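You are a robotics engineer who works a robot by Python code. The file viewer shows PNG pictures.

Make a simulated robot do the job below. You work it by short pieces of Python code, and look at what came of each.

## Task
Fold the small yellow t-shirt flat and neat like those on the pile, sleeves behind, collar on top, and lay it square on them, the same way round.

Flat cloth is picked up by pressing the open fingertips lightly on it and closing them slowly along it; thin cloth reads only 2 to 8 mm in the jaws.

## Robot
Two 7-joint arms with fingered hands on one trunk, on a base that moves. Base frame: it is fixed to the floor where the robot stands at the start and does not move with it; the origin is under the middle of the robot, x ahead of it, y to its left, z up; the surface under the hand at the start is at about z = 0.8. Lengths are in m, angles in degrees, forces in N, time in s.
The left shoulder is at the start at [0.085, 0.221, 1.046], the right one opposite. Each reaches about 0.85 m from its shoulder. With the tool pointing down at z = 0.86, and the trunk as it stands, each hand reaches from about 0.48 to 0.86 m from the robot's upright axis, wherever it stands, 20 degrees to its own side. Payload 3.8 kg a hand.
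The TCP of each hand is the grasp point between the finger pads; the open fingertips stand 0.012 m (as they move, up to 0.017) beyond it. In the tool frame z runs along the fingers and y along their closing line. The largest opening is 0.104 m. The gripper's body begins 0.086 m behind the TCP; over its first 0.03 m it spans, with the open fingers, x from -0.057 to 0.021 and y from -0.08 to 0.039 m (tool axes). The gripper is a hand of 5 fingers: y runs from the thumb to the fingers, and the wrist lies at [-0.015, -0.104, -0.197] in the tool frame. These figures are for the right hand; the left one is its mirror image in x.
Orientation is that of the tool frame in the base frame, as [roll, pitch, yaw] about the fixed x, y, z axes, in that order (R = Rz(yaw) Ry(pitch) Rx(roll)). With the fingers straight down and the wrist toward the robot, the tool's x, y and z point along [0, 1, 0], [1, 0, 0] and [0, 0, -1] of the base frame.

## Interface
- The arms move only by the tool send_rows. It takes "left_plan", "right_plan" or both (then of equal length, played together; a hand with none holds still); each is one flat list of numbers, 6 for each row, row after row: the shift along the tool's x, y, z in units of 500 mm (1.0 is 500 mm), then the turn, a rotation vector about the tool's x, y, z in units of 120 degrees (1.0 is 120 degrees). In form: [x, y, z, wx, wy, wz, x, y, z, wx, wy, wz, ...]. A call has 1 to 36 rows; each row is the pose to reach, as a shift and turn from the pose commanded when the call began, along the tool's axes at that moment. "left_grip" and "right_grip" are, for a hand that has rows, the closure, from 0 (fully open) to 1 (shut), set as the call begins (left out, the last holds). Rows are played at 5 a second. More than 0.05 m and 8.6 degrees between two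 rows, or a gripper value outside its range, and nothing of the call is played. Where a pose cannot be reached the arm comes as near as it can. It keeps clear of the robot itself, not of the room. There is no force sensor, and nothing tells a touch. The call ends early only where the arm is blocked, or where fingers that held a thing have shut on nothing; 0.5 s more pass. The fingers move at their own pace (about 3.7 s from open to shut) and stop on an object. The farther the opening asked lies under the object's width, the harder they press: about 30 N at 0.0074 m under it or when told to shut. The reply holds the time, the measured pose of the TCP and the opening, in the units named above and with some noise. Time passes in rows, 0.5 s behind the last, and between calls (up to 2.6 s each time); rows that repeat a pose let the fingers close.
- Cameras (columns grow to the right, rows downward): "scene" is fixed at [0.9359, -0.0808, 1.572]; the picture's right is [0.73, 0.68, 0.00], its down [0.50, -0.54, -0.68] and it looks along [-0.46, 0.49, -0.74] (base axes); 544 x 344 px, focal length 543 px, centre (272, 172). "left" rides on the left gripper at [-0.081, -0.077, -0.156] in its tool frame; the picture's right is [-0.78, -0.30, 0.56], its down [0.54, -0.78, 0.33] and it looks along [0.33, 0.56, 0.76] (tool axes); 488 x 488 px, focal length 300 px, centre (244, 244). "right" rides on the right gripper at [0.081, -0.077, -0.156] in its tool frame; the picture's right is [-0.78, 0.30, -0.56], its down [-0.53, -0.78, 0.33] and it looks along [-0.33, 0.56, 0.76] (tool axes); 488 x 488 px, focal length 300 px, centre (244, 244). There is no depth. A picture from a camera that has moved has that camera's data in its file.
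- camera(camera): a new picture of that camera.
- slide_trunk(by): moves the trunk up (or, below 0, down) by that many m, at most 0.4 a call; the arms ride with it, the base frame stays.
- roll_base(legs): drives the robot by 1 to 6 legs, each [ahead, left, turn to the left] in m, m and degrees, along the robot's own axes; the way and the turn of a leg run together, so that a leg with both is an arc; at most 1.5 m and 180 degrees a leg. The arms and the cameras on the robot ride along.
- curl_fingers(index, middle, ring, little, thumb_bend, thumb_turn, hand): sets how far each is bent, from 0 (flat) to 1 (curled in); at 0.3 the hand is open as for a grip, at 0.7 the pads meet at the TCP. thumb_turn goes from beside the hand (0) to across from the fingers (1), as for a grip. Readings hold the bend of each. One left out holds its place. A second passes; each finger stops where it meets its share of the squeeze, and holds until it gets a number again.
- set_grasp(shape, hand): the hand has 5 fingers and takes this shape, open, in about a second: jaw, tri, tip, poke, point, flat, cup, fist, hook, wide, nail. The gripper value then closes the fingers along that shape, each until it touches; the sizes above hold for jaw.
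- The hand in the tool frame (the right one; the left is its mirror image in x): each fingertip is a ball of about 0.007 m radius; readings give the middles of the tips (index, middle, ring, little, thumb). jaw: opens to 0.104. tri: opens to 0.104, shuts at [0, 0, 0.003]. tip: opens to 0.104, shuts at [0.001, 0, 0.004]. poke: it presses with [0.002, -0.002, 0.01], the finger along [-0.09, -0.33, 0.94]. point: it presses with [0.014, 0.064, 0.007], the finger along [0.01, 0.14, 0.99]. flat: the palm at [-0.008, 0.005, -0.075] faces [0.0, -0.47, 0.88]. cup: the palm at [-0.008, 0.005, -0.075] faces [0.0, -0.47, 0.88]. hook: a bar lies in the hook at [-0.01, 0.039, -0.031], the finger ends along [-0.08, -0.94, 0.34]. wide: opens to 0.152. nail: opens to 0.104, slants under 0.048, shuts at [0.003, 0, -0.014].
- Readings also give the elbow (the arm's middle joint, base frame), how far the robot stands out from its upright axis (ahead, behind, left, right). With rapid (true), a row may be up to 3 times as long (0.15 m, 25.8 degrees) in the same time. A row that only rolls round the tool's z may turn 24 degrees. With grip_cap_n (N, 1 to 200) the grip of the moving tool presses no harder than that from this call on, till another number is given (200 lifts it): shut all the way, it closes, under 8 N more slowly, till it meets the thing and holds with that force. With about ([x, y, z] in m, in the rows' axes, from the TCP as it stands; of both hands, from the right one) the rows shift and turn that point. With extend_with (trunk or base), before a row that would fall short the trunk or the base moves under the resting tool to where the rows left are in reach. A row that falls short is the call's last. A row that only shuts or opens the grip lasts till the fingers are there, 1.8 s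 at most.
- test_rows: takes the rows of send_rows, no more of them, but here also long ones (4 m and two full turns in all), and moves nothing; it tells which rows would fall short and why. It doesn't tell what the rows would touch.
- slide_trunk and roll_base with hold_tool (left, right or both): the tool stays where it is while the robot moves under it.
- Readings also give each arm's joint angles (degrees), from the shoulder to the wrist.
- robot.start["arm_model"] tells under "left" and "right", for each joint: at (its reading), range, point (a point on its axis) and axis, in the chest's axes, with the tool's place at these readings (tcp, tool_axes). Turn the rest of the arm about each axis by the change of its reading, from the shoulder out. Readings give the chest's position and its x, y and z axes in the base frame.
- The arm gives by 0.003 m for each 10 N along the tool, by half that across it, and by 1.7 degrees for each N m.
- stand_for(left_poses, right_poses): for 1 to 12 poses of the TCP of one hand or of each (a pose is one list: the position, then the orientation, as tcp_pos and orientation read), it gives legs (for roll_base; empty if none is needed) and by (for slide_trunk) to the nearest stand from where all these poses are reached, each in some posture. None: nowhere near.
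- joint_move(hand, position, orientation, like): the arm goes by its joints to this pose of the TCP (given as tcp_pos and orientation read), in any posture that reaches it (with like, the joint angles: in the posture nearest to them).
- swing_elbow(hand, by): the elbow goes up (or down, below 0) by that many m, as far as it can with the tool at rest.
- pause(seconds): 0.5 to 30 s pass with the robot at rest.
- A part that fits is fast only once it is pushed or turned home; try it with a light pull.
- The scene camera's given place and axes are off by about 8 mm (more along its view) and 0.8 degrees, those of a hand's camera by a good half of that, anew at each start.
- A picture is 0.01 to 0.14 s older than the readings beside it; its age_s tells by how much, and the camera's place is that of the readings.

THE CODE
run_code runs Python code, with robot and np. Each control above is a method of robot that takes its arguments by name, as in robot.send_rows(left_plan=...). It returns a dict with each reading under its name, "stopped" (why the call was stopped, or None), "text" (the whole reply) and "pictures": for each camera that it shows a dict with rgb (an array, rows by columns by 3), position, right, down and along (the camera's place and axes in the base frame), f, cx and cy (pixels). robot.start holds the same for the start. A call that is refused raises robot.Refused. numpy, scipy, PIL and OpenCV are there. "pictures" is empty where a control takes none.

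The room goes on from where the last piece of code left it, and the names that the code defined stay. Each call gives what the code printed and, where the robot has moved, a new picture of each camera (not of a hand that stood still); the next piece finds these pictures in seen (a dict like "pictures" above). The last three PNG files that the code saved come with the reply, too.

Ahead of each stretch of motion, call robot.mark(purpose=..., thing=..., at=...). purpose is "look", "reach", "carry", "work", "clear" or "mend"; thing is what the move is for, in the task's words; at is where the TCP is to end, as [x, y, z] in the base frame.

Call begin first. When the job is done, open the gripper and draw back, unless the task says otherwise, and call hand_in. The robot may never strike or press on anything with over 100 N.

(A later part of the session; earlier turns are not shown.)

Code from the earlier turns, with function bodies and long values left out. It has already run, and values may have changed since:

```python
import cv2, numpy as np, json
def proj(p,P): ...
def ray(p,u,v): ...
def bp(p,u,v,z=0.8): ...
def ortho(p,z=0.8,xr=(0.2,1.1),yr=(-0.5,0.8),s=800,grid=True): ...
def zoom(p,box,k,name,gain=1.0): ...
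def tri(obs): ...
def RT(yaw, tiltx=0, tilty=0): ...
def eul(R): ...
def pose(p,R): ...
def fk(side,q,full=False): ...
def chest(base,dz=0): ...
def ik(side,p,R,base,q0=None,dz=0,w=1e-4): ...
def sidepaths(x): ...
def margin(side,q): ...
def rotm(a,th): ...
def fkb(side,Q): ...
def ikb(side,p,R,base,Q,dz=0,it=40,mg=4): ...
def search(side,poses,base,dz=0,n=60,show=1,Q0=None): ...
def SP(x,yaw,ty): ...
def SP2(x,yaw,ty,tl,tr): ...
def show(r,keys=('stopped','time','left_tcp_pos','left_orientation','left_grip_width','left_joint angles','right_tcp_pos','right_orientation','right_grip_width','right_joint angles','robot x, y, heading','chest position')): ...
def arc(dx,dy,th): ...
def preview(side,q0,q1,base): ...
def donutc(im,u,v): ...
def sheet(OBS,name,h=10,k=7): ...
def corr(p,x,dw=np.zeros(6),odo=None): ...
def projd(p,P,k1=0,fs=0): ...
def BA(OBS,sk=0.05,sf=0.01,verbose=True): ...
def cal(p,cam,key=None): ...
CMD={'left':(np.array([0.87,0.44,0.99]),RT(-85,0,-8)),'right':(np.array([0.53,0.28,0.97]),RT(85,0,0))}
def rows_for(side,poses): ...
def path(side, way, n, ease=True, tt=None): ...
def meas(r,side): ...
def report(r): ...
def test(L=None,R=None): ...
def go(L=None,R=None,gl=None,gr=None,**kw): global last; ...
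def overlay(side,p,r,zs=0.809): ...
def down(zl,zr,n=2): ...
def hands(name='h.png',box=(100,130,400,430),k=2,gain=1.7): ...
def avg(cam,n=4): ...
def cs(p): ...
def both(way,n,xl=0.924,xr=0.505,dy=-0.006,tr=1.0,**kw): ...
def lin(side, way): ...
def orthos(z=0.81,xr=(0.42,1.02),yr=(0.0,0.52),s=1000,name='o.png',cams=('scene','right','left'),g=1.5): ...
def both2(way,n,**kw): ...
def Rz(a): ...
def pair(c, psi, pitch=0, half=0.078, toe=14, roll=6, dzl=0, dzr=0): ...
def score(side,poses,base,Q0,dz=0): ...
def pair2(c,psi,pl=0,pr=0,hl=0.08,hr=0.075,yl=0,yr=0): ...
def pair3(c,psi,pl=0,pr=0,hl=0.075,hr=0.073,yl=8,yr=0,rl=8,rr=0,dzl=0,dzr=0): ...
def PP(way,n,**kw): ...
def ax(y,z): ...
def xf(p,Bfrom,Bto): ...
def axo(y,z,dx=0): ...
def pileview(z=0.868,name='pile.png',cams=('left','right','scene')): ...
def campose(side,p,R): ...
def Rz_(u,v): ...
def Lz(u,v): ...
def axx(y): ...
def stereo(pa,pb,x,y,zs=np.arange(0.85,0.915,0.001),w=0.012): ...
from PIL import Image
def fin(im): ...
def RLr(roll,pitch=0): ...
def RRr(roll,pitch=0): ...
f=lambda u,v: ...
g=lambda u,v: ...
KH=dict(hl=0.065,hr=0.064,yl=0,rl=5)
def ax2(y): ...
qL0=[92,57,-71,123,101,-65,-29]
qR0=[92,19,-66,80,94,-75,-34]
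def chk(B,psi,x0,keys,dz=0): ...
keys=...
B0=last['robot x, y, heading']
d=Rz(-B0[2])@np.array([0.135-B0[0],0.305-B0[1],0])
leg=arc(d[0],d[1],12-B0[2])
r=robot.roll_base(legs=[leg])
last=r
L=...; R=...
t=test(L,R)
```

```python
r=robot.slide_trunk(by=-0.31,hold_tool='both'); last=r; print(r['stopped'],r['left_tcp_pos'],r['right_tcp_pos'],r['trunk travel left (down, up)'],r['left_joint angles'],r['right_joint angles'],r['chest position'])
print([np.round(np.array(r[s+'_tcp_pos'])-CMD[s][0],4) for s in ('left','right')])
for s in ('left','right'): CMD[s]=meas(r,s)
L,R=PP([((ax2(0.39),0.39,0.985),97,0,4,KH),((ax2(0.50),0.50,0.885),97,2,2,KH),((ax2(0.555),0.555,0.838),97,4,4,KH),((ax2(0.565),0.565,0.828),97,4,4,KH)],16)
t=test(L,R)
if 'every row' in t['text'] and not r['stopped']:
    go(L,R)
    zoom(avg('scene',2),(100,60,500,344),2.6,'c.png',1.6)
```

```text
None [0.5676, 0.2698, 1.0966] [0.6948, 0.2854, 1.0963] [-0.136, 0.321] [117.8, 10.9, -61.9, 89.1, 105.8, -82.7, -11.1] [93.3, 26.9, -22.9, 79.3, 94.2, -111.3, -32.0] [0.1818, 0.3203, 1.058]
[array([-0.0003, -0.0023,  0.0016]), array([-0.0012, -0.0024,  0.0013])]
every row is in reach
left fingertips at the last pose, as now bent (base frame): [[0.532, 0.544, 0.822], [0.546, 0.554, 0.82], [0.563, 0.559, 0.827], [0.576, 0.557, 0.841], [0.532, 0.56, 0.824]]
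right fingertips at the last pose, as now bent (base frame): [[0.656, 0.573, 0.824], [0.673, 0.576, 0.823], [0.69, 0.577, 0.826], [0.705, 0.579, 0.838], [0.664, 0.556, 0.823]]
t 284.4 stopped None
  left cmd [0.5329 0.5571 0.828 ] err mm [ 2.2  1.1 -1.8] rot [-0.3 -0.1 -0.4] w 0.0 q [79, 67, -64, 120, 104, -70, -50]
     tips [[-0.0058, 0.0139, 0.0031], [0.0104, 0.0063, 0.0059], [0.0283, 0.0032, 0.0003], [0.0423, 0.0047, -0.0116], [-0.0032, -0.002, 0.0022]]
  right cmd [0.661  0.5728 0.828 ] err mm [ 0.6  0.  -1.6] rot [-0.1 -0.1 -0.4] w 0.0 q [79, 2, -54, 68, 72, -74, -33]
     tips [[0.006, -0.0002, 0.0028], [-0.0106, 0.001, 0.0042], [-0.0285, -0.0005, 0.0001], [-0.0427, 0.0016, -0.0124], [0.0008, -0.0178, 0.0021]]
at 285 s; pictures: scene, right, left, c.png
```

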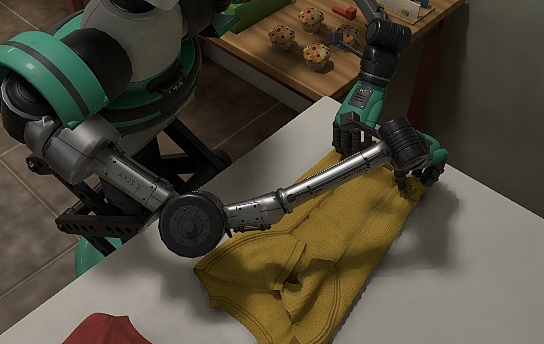

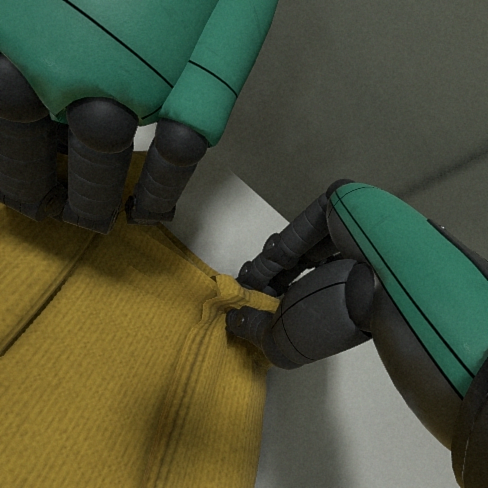

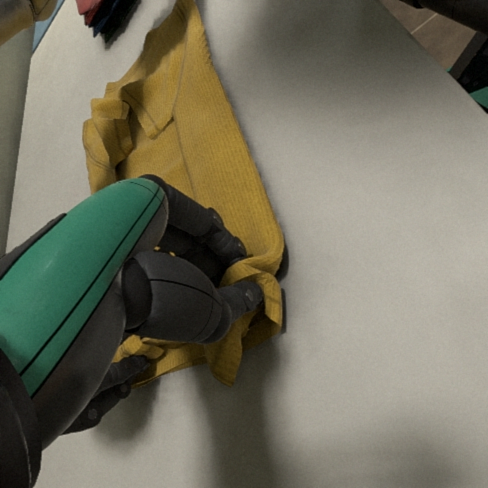

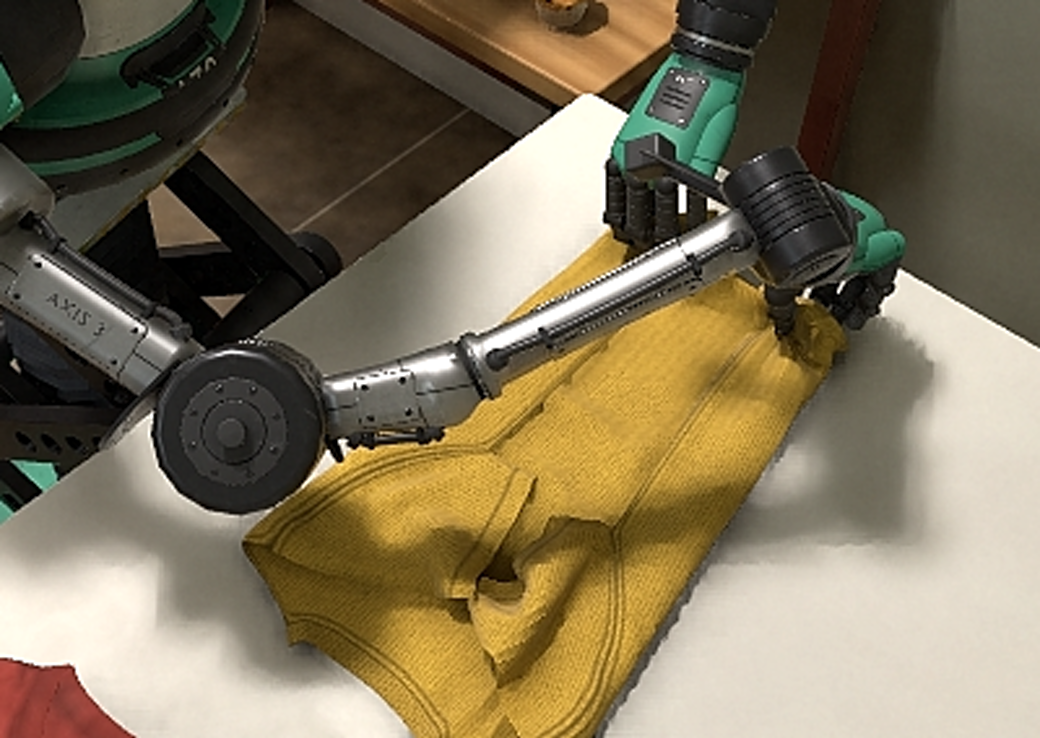

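```python
u=Rz(97)@np.array([1,0,0.]); l0,r0=CMD['left'][0].copy(),CMD['right'][0].copy()
L=path('left',[(l0+u*0.012+[0,0,0.0],RLr(5,4)),(l0+u*0.02+[0,0,0.012],RLr(5,4)),(l0+[0,-0.01,0.07],RLr(5,2)),((0.535,0.40,0.955),RLr(5,-2)),((0.54,0.26,0.955),RLr(5,-6))],24,tt=[0,0.18,0.3,0.45,0.72,1])
R=path('right',[(r0+u*0.012+[0,0,0.0],RRr(0,4)),(r0+u*0.02+[0,0,0.012],RRr(0,4)),(r0+[0.004,-0.01,0.07],RRr(0,3)),((0.72,0.39,0.955),RRr(0,2)),((0.77,0.22,0.955),RRr(0,4))],24,tt=[0,0.18,0.3,0.45,0.72,1])
t=test(L,R)
if 'every row' in t['text']:
    robot.mark(purpose='mend',thing='the sleeves of the yellow t-shirt, to fold them further in',at=[0.655,0.24,0.955])
    go(L,R,0.5,0.5)
    ps=cs(avg('scene',4)); pr=cal(avg('right',4),'right'); pl=cal(avg('left',4),'left')
    ims=[ortho(p,0.812,(0.46,0.84),(0.08,0.64),1500)*1.7 for p in (ps,pr,pl)]
    Image.fromarray(np.clip(np.vstack(ims[:2]),0,255).astype(np.uint8)).save('o1.png'); Image.fromarray(np.clip(ims[2],0,255).astype(np.uint8)).save('o2.png')
```

```text
every row is in reach
left fingertips at the last pose, as now bent (base frame): [[0.538, 0.246, 0.951], [0.552, 0.256, 0.947], [0.569, 0.262, 0.955], [0.582, 0.263, 0.969], [0.538, 0.263, 0.95]]
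right fingertips at the last pose, as now bent (base frame): [[0.764, 0.22, 0.951], [0.781, 0.223, 0.95], [0.798, 0.224, 0.954], [0.813, 0.226, 0.966], [0.772, 0.203, 0.951]]
t 289.9 stopped None
  left cmd [0.54  0.26  0.955] err mm [ 0.7  2.  -2.4] rot [ 0.2  0.  -0.3] w 0.0524 q [100, 21, -69, 112, 92, -66, -6]
     tips [[-0.0062, 0.0327, 0.0035], [0.0111, 0.0326, 0.0034], [0.028, 0.0327, 0.0002], [0.0434, 0.0351, -0.0122], [0.0003, -0.0335, 0.0021]]
  right cmd [0.77  0.22  0.955] err mm [ 0.1  0.1 -0.9] rot [-0.2 -0.  -0.2] w 0.0521 q [84, 37, -32, 70, 93, -103, -55]
     tips [[0.0066, 0.0331, 0.0037], [-0.0109, 0.0336, 0.0036], [-0.0274, 0.0333, 0.0016], [-0.0434, 0.0354, -0.0118], [-0.0003, -0.0343, 0.0031]]
at 290 s; pictures: scene, right, left, o1.png, o2.png
```

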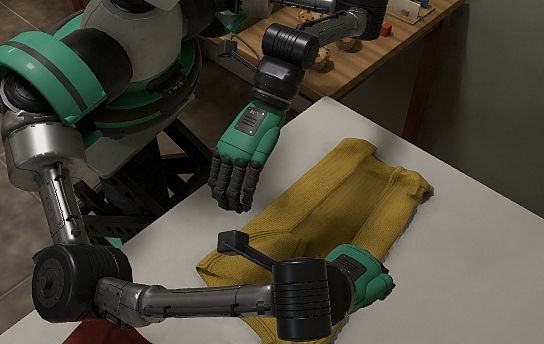

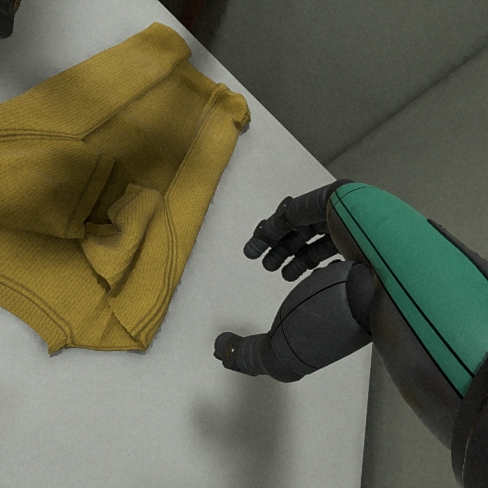

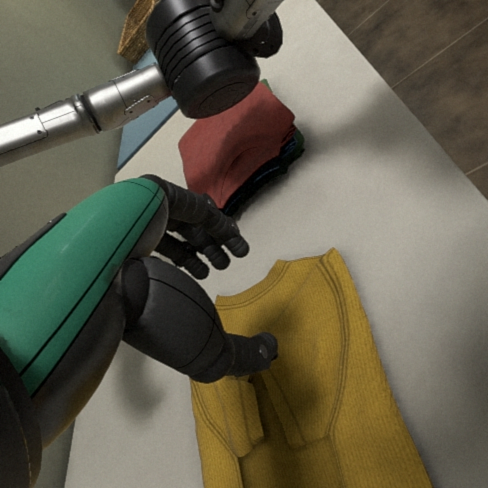

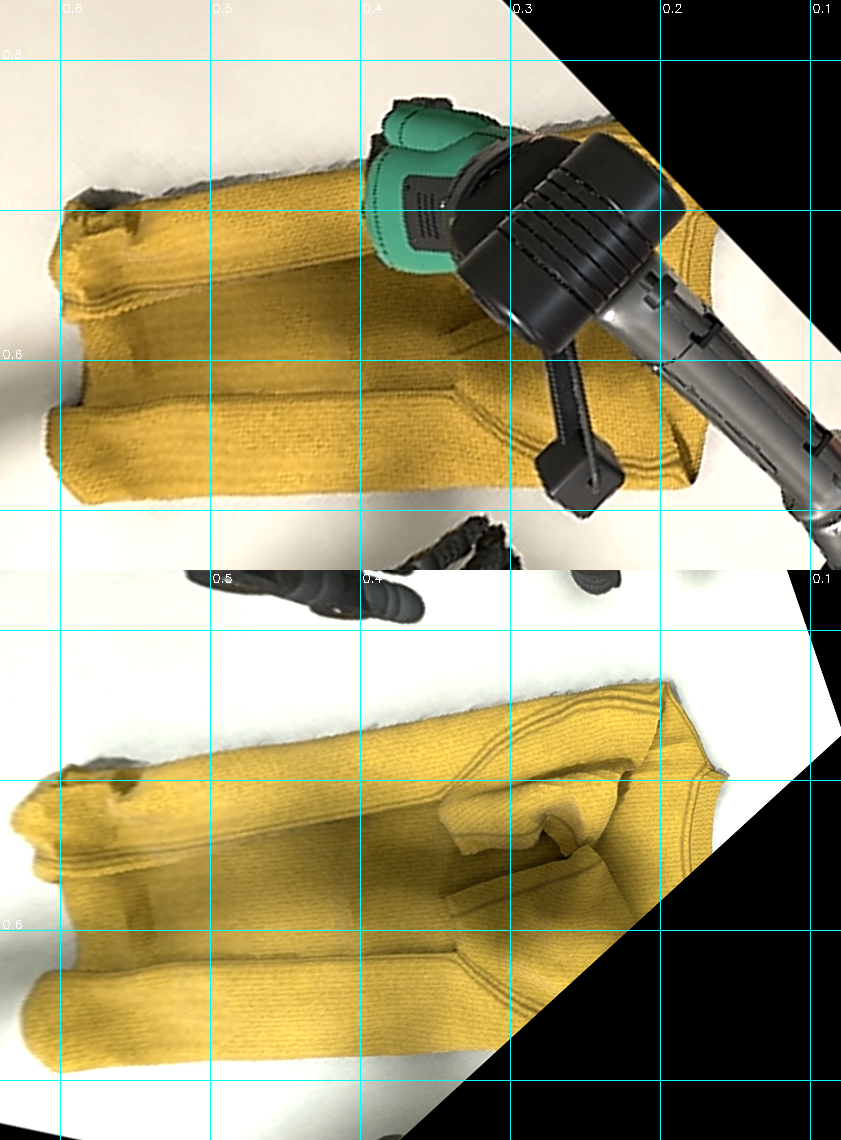

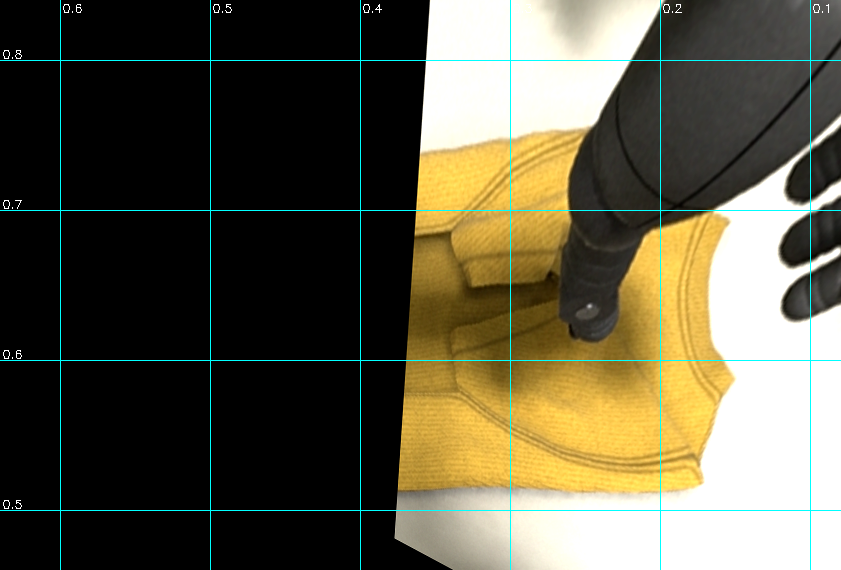

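```python
pr8=avg('right',10); pl8=avg('left',10); pr=cal(pr8,'right'); pl=cal(pl8,'left')
zoom(pr8,(20,130,200,370),5,'b.png',2.1); zoom(pl8,(180,330,360,488),6,'a.png',2.2)
```

```text
at 290 s; pictures: b.png, a.png
```

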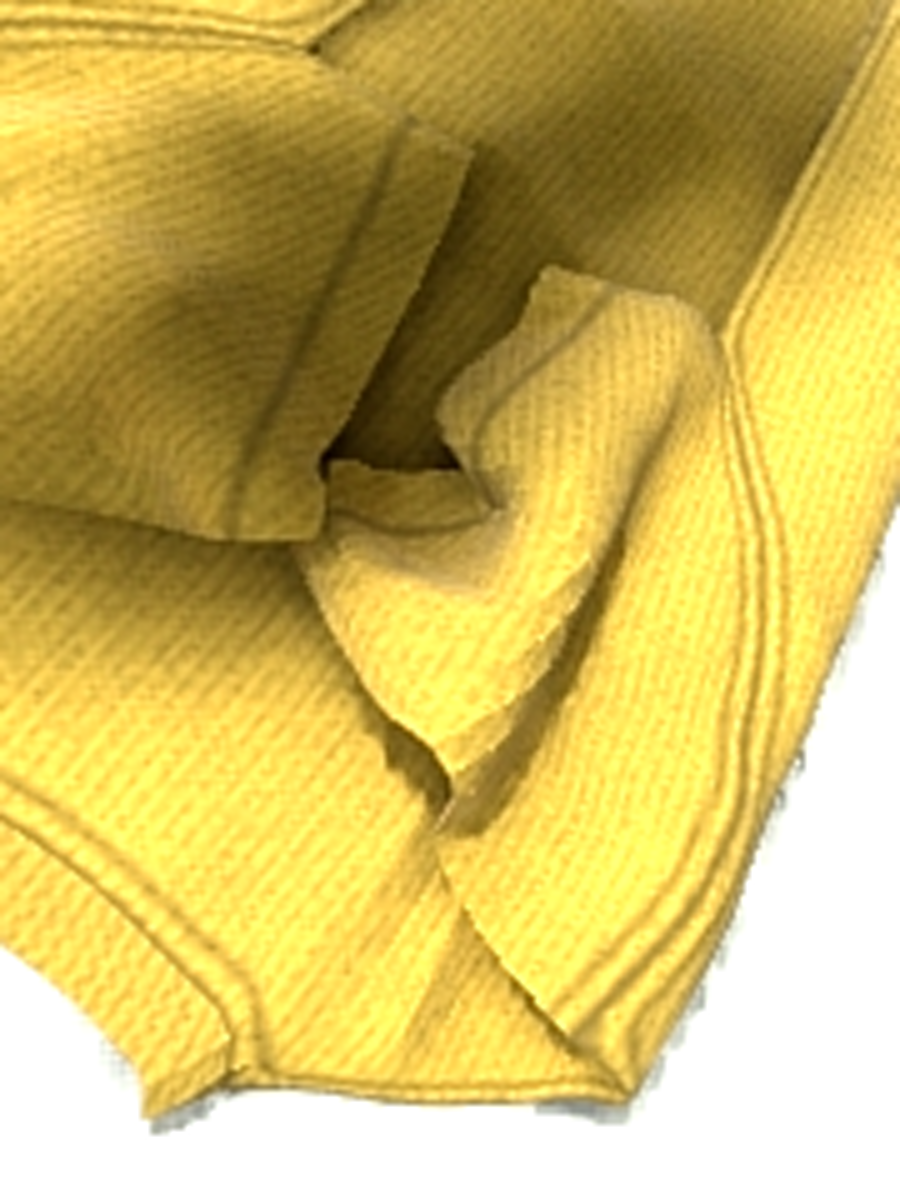

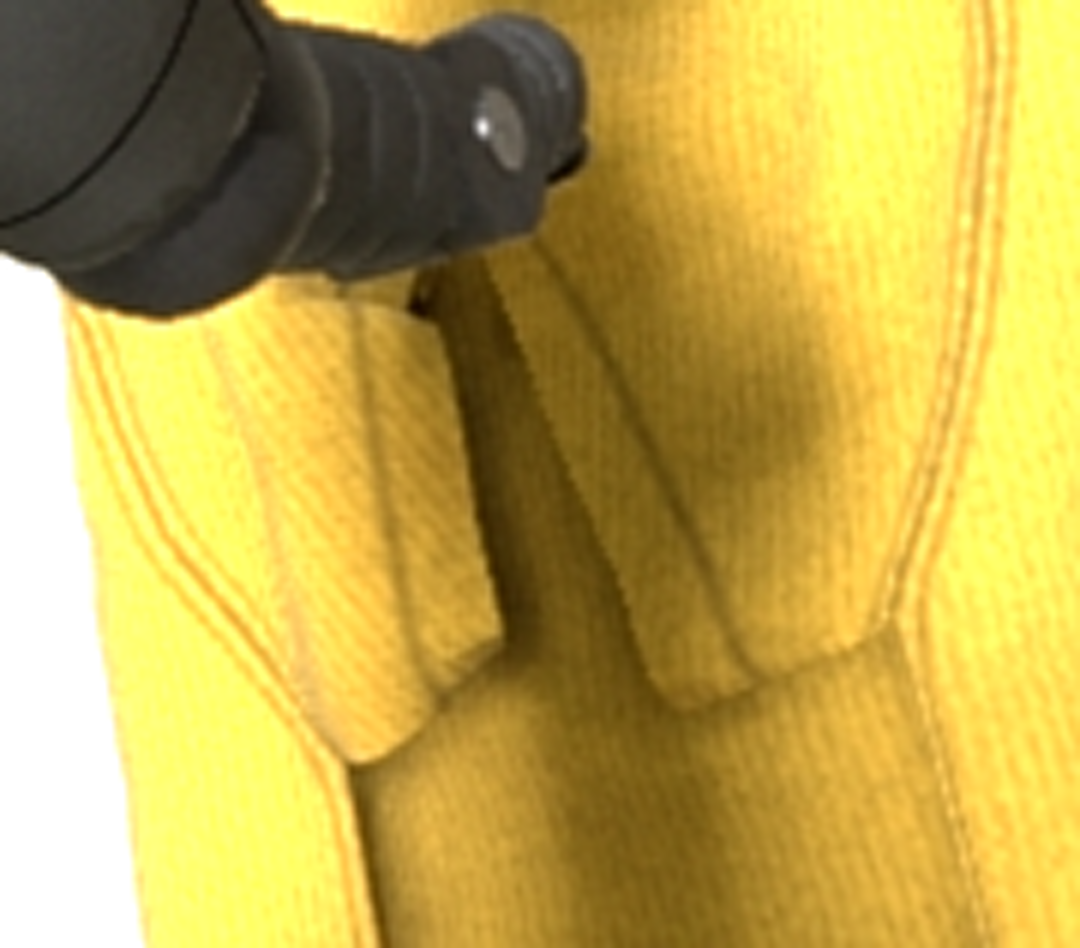

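```python
f=lambda u,v:(180+u/6,330+v/6); g=lambda u,v:(20+u/5,130+v/5)
for nm,a,b in [('near underarm',(895,620),(312,50)),('near cuff low',(685,712),(473,152)),('far underarm',(345,768),(728,340)),('far cuff low',(503,640),(548,266)),('far cuff mid',(438,322),(437,412)),('far cuff kink',(345,292),(492,510))]:
    print(nm,tri([(pl,*f(*a)),(pr,*g(*b))]))
for nm,uv in [('far sh',(632,1095)),('far collar',(150,1118)),('pleat',(440,760)),('pleat base',(440,830)),('near cuff top',(322,538)),('far cuff top',(330,462)),('sleeve top mid',(370,690))]:
    print(nm,[np.round(bp(pr,*g(*uv),z),3) for z in (0.806,0.82,0.83)])
for nm,uv in [('near sh',(337,249)),('near collar',(279,260)),('far collar',(217,296))]:
    print(nm,[np.round(bp(pl,*uv,z),3) for z in (0.806,0.815)])
```

```text
near underarm (array([0.5837, 0.3368, 0.8073]), [array([-1.9,  3.8]), array([-3.6,  0.3])])
near cuff low (array([0.6209, 0.3426, 0.8088]), [array([-1.5,  2.7]), array([-2.4,  0.4])])
far underarm (array([0.6882, 0.3426, 0.8133]), [array([-2.2,  3.1]), array([-2.9,  0.8])])
far cuff low (array([0.65  , 0.3286, 0.8128]), [array([-1.2,  2. ]), array([-2. ,  0.4])])
far cuff mid (array([0.6547, 0.2807, 0.8138]), [array([-2.1,  3.4]), array([-4.3,  0.7])])
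far cuff kink (array([0.6753, 0.2706, 0.8141]), [array([-2. ,  3.1]), array([-4.1,  0.8])])
far sh [array([0.767, 0.198, 0.806]), array([0.764, 0.194, 0.82 ]), array([0.761, 0.192, 0.83 ])]
far collar [array([0.702, 0.156, 0.806]), array([0.702, 0.154, 0.82 ]), array([0.702, 0.153, 0.83 ])]
pleat [array([0.701, 0.23 , 0.806]), array([0.701, 0.224, 0.82 ]), array([0.701, 0.221, 0.83 ])]
pleat base [array([0.709, 0.219, 0.806]), array([0.709, 0.214, 0.82 ]), array([0.708, 0.211, 0.83 ])]
near cuff top [array([0.658, 0.252, 0.806]), array([0.66 , 0.246, 0.82 ]), array([0.661, 0.241, 0.83 ])]
far cuff top [array([0.649, 0.266, 0.806]), array([0.651, 0.259, 0.82 ]), array([0.653, 0.254, 0.83 ])]
sleeve top mid [array([0.683, 0.233, 0.806]), array([0.684, 0.228, 0.82 ]), array([0.684, 0.224, 0.83 ])]
near sh [array([0.517, 0.172, 0.806]), array([0.514, 0.178, 0.815])]
near collar [array([0.589, 0.149, 0.806]), array([0.584, 0.155, 0.815])]
far collar [array([0.698, 0.152, 0.806]), array([0.69 , 0.158, 0.815])]
at 290 s; pictures: none, as the robot has not moved
```

```python
pRr=np.array([0.678,0.268,0.822])
R=path('right',[((0.695,0.258,0.875),RRr(0,2)),(pRr,RRr(0,2))],10)
t=test(None,R)
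if 'every row' in t['text']:
    robot.mark(purpose='mend',thing='the far sleeve of the yellow t-shirt',at=list(pRr))
    go(None,R,None,0.64)
    p=avg('right',4); zoom(p,(90,170,330,420),4,'b.png',2.0)
```

```text
every row is in reach
right fingertips at the last pose, as now bent (base frame): [[0.668, 0.301, 0.818], [0.685, 0.304, 0.818], [0.701, 0.305, 0.821], [0.717, 0.308, 0.834], [0.682, 0.235, 0.817]]
t 292.4 stopped None
  left cmd [0.54  0.26  0.955] err mm [ 0.5  2.1 -2.5] rot [ 0.2  0.  -0.3] w 0.0524 q [100, 21, -69, 112, 92, -66, -6]
     tips [[-0.0062, 0.0327, 0.0035], [0.0111, 0.0326, 0.0034], [0.028, 0.0327, 0.0002], [0.0434, 0.0351, -0.0122], [0.0003, -0.0335, 0.0021]]
  right cmd [0.678 0.268 0.822] err mm [-0.1  0.3 -1.7] rot [-0.2  0.2 -0.3] w 0.037 q [59, 45, -34, 100, 90, -86, -46]
     tips [[0.0061, 0.026, 0.0043], [-0.0113, 0.0253, 0.0048], [-0.0273, 0.0256, 0.0003], [-0.0428, 0.0281, -0.0118], [0.0001, -0.0276, 0.0028]]
at 293 s; pictures: scene, right, b.png
```

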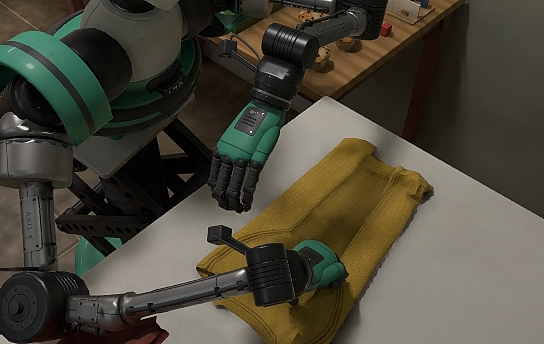

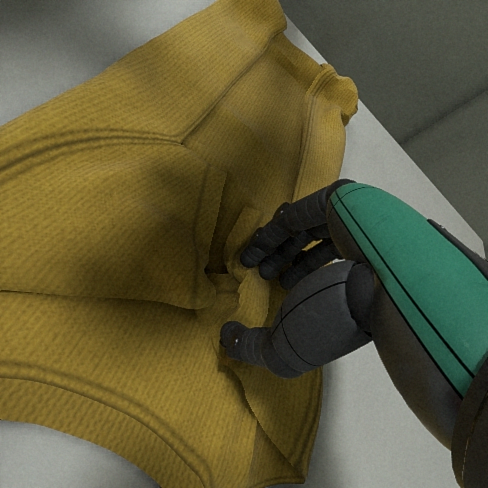

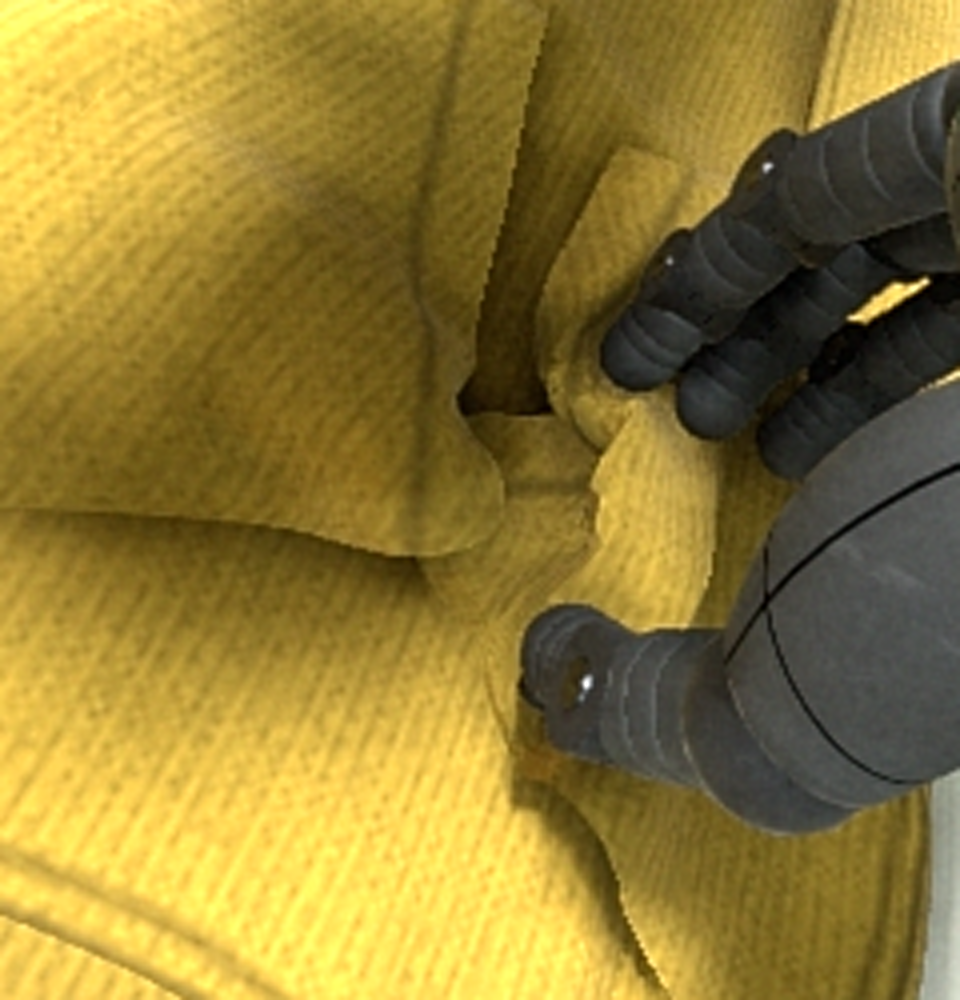

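```python
R=lin('right',[(5,pRr+[0.001,-0.008,0.001],RRr(0,2)),(2,pRr+[0.001,-0.008,0.002],RRr(0,2)),(3,(0.688,0.26,0.85),RRr(0,2)),(4,(0.725,0.262,0.895),RRr(0,2))])
t=test(None,R)
if 'every row' in t['text']:
    go(None,R,None,1.0)
    p=avg('right',4); zoom(p,(30,100,340,460),3,'b.png',2.0)
    p=avg('left',4); zoom(p,(100,220,440,488),3,'a.png',2.0)
```

```text
every row is in reach
right fingertips at the last pose, as now bent (base frame): [[0.716, 0.288, 0.891], [0.733, 0.29, 0.891], [0.749, 0.292, 0.895], [0.765, 0.295, 0.907], [0.728, 0.236, 0.89]]
t 295.7 stopped None
  left cmd [0.54  0.26  0.955] err mm [ 0.8  2.  -2.3] rot [ 0.2  0.  -0.3] w 0.0524 q [100, 21, -69, 112, 92, -66, -6]
     tips [[-0.0062, 0.0327, 0.0035], [0.0111, 0.0326, 0.0034], [0.028, 0.0327, 0.0002], [0.0434, 0.0351, -0.0122], [0.0003, -0.0335, 0.0021]]
  right cmd [0.725 0.262 0.895] err mm [ 0.6  0.3 -1. ] rot [-0.2  0.3 -0.2] w 0.0 q [73, 39, -34, 87, 92, -96, -47]
     tips [[0.0076, 0.0023, 0.0044], [-0.0122, 0.0044, 0.0042], [-0.0277, 0.0003, 0.0004], [-0.0428, 0.0019, -0.0131], [-0.0026, -0.0076, 0.0025]]
at 296 s; pictures: scene, right, b.png, a.png
```

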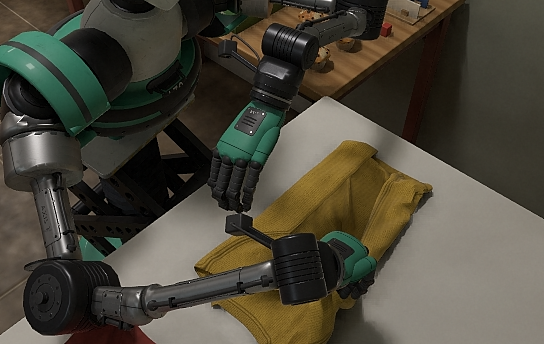

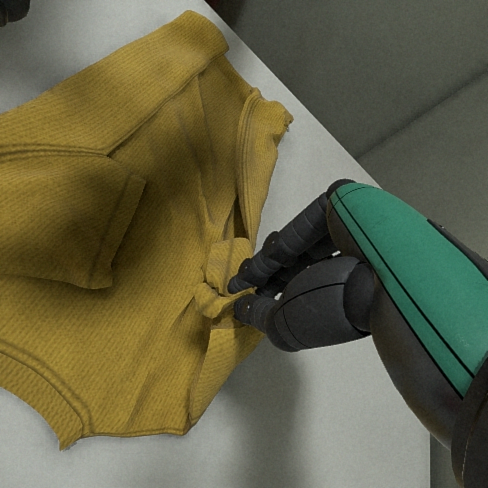

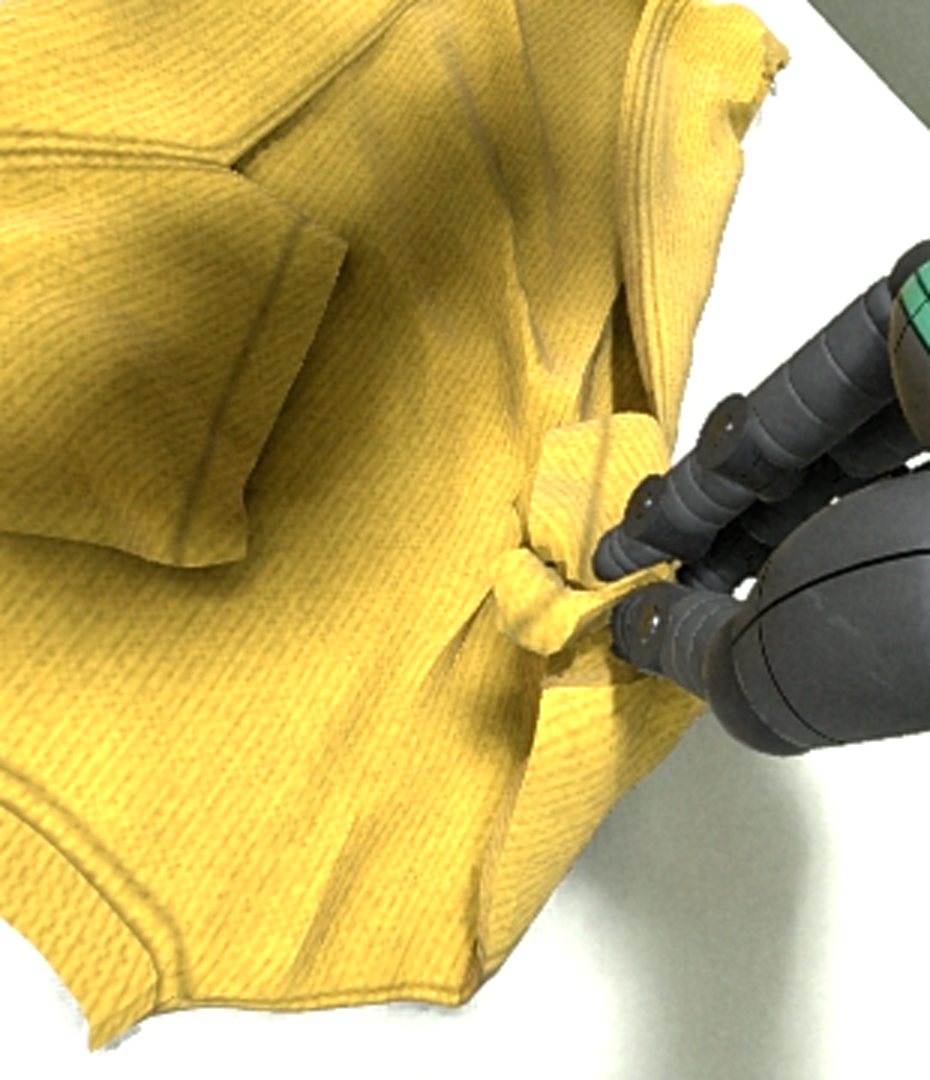

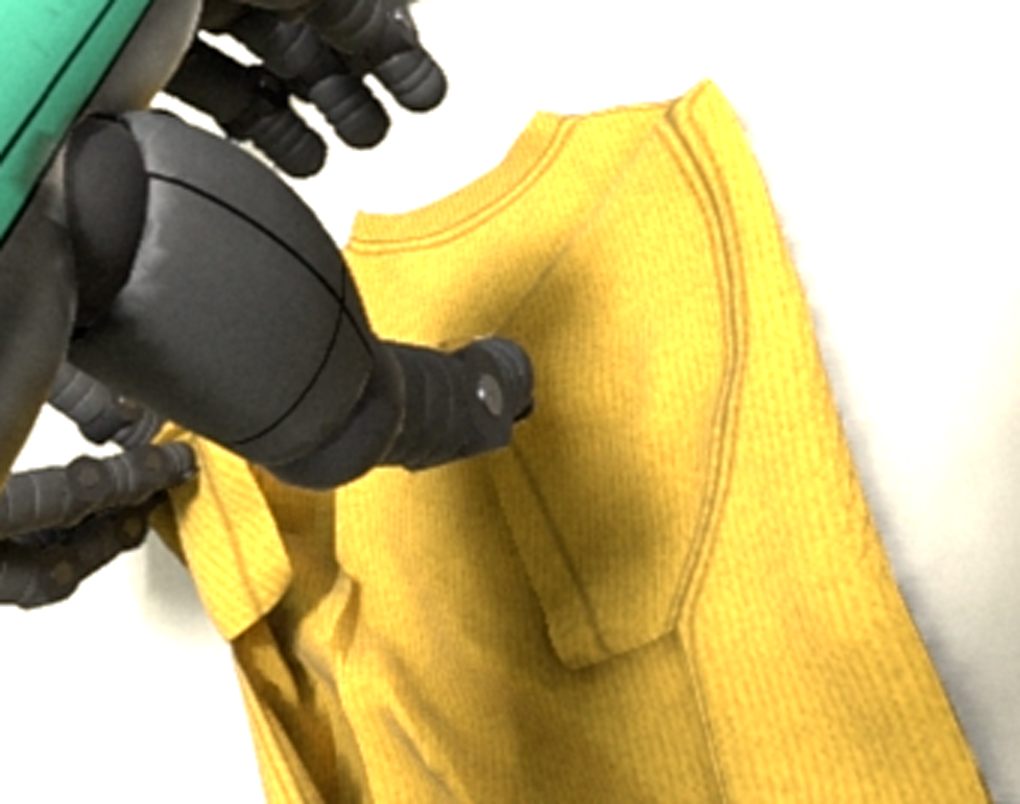

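```python
pl8=avg('left',10); zoom(pl8,(100,330,260,488),6,'a.png',2.3)
pr8=avg('right',10); zoom(pr8,(140,140,290,440),4,'b.png',2.0)
```

```text
at 296 s; pictures: a.png, b.png
```

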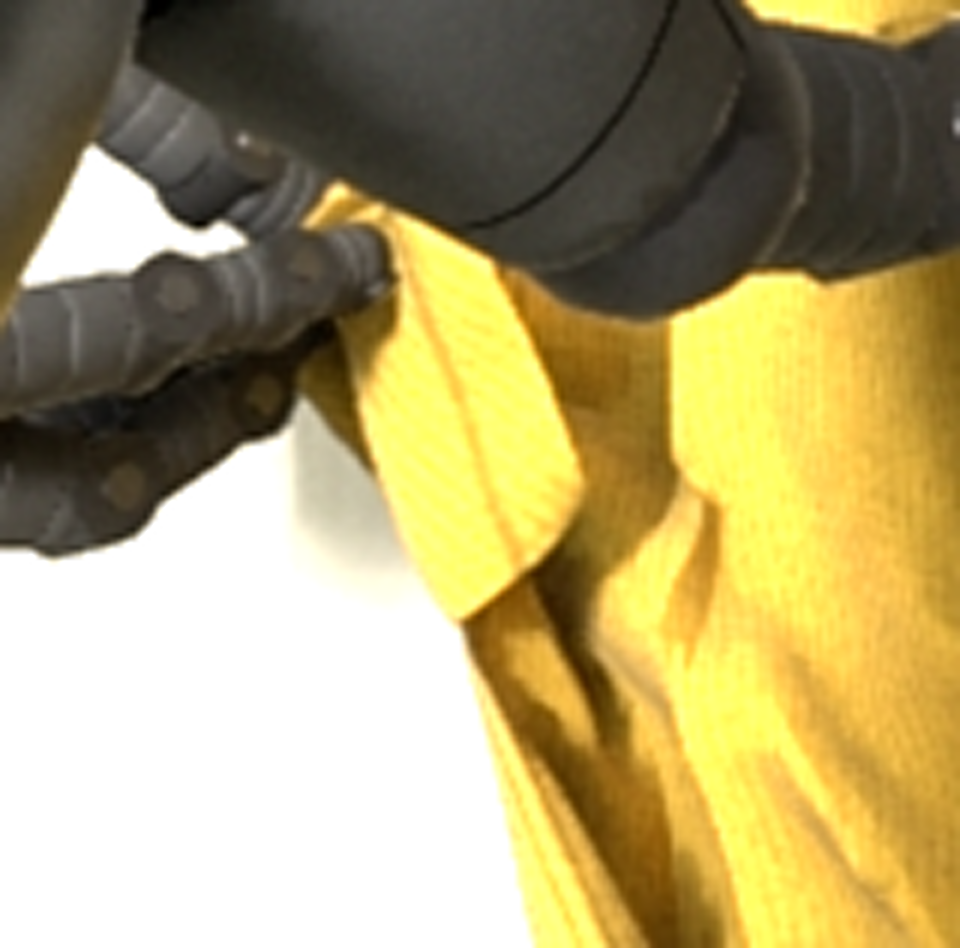

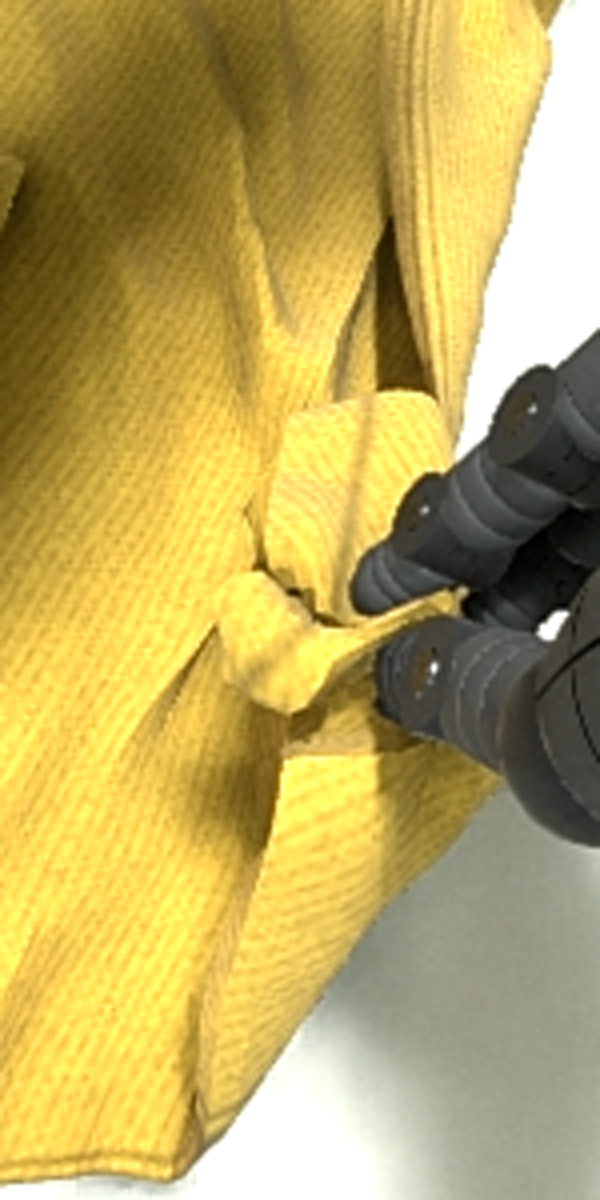

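```python
CMD['left']=(CMD['left'][0]+np.array([0.0006,0.002,-0.0024]),CMD['left'][1]); CMD['right']=(CMD['right'][0]+np.array([0.0003,0.0003,-0.0012]),CMD['right'][1])
pL=np.array([0.620,0.270,0.819])
L=path('left',[((0.60,0.268,0.885),RLr(5,-2)),(pL,RLr(5,0))],11)
R=path('right',[((0.775,0.266,0.902),RRr(0,2)),((0.812,0.27,0.888),RRr(0,2))],11)
t=test(L,R)
if 'every row' in t['text']:
    robot.mark(purpose='mend',thing='the near sleeve of the yellow t-shirt',at=list(pL))
    go(L,R,0.64,None)
    p=avg('left',4); zoom(p,(100,180,440,488),3,'a.png',2.0)
    p=avg('right',4); zoom(p,(0,60,340,460),2.8,'b.png',2.0)
```

```text
every row is in reach
left fingertips at the last pose, as now bent (base frame): [[0.619, 0.235, 0.815], [0.636, 0.237, 0.816], [0.652, 0.239, 0.822], [0.666, 0.239, 0.835], [0.617, 0.303, 0.816]]
right fingertips at the last pose, as now bent (base frame): [[0.805, 0.272, 0.884], [0.823, 0.276, 0.884], [0.84, 0.274, 0.888], [0.854, 0.277, 0.901], [0.816, 0.263, 0.885]]
t 298.6 stopped None
  left cmd [0.62  0.27  0.819] err mm [ 0.7 -0.7  0.3] rot [-0.2 -0.  -0. ] w 0.0389 q [91, 16, -79, 94, 85, -61, -22]
     tips [[-0.0067, 0.0264, 0.0038], [0.0112, 0.0249, 0.003], [0.0289, 0.0271, 0.0001], [0.0423, 0.0288, -0.0127], [0.0002, -0.0259, 0.0028]]
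  right cmd [0.812 0.27  0.888] err mm [-0.4  0.5 -0.7] rot [-0.1  0.3 -0.2] w 0.0 q [86, 27, -38, 55, 86, -97, -63]
     tips [[0.0076, 0.0023, 0.0044], [-0.0122, 0.0044, 0.0042], [-0.0277, 0.0003, 0.0004], [-0.0428, 0.0019, -0.0131], [-0.0026, -0.0076, 0.0025]]
at 299 s; pictures: scene, right, left, a.png, b.png
```

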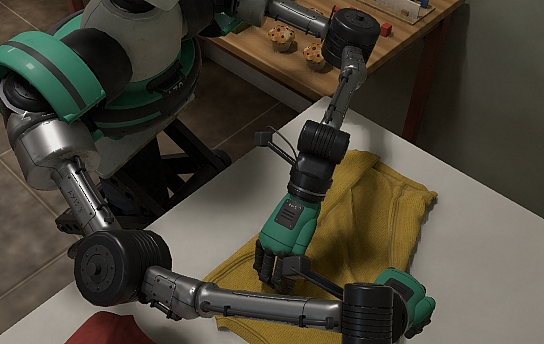

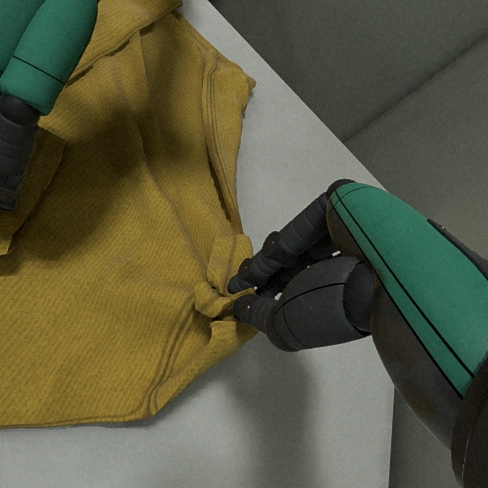

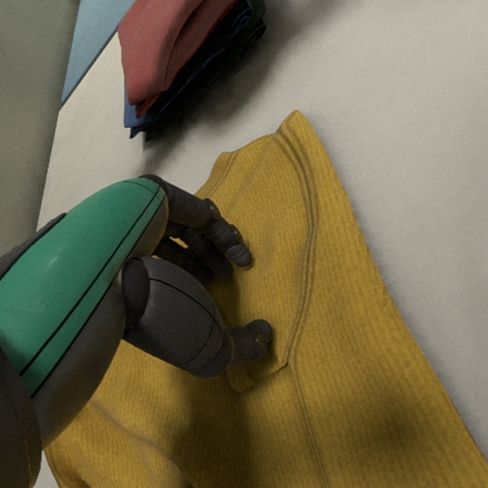

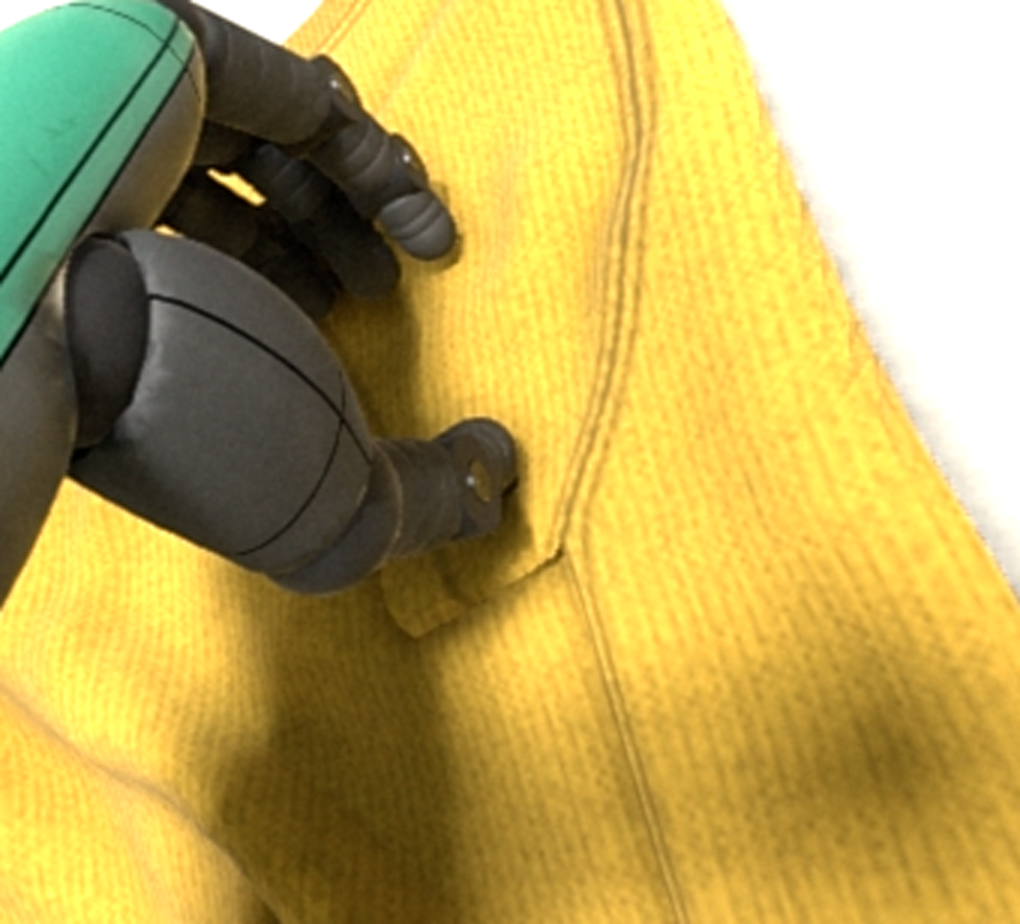

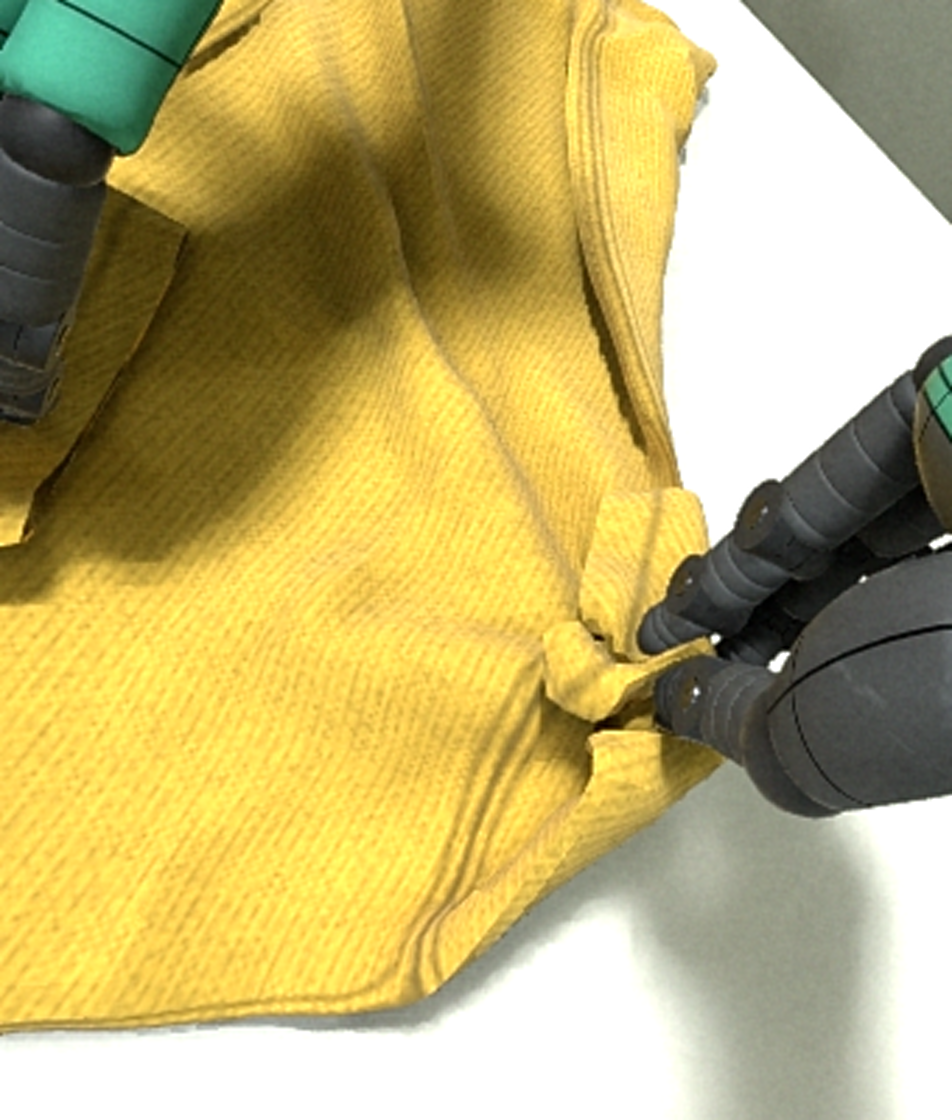

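```python
def omap(z=0.81,xr=(0.48,0.86),yr=(0.08,0.64),name='o1.png',s=1500):
    global ps,pr,pl
    ps=cs(avg('scene',3)); pr=cal(avg('right',4),'right'); pl=cal(avg('left',4),'left')
    ims=[ortho(p,z,xr,yr,s)*1.7 for p in (ps,pr,pl)]
    Image.fromarray(np.clip(np.vstack(ims),0,255).astype(np.uint8)).save(name)
omap()
for nm,uv in [('near sh',(297,110)),('near collar',(221,153)),('underarm',(287,364)),('edge',(400,318)),('edge2',(486,452))]:
    print(nm,[np.round(bp(pl,*uv,z),3) for z in (0.806,0.815)])
```

```text
near sh [array([0.546, 0.142, 0.806]), array([0.545, 0.153, 0.815])]
near collar [array([0.622, 0.124, 0.806]), array([0.616, 0.136, 0.815])]
underarm [array([0.61 , 0.31 , 0.806]), array([0.605, 0.312, 0.815])]
edge [array([0.544, 0.307, 0.806]), array([0.542, 0.308, 0.815])]
edge2 [array([0.537, 0.361, 0.806]), array([0.536, 0.36 , 0.815])]
at 299 s; pictures: o1.png
```

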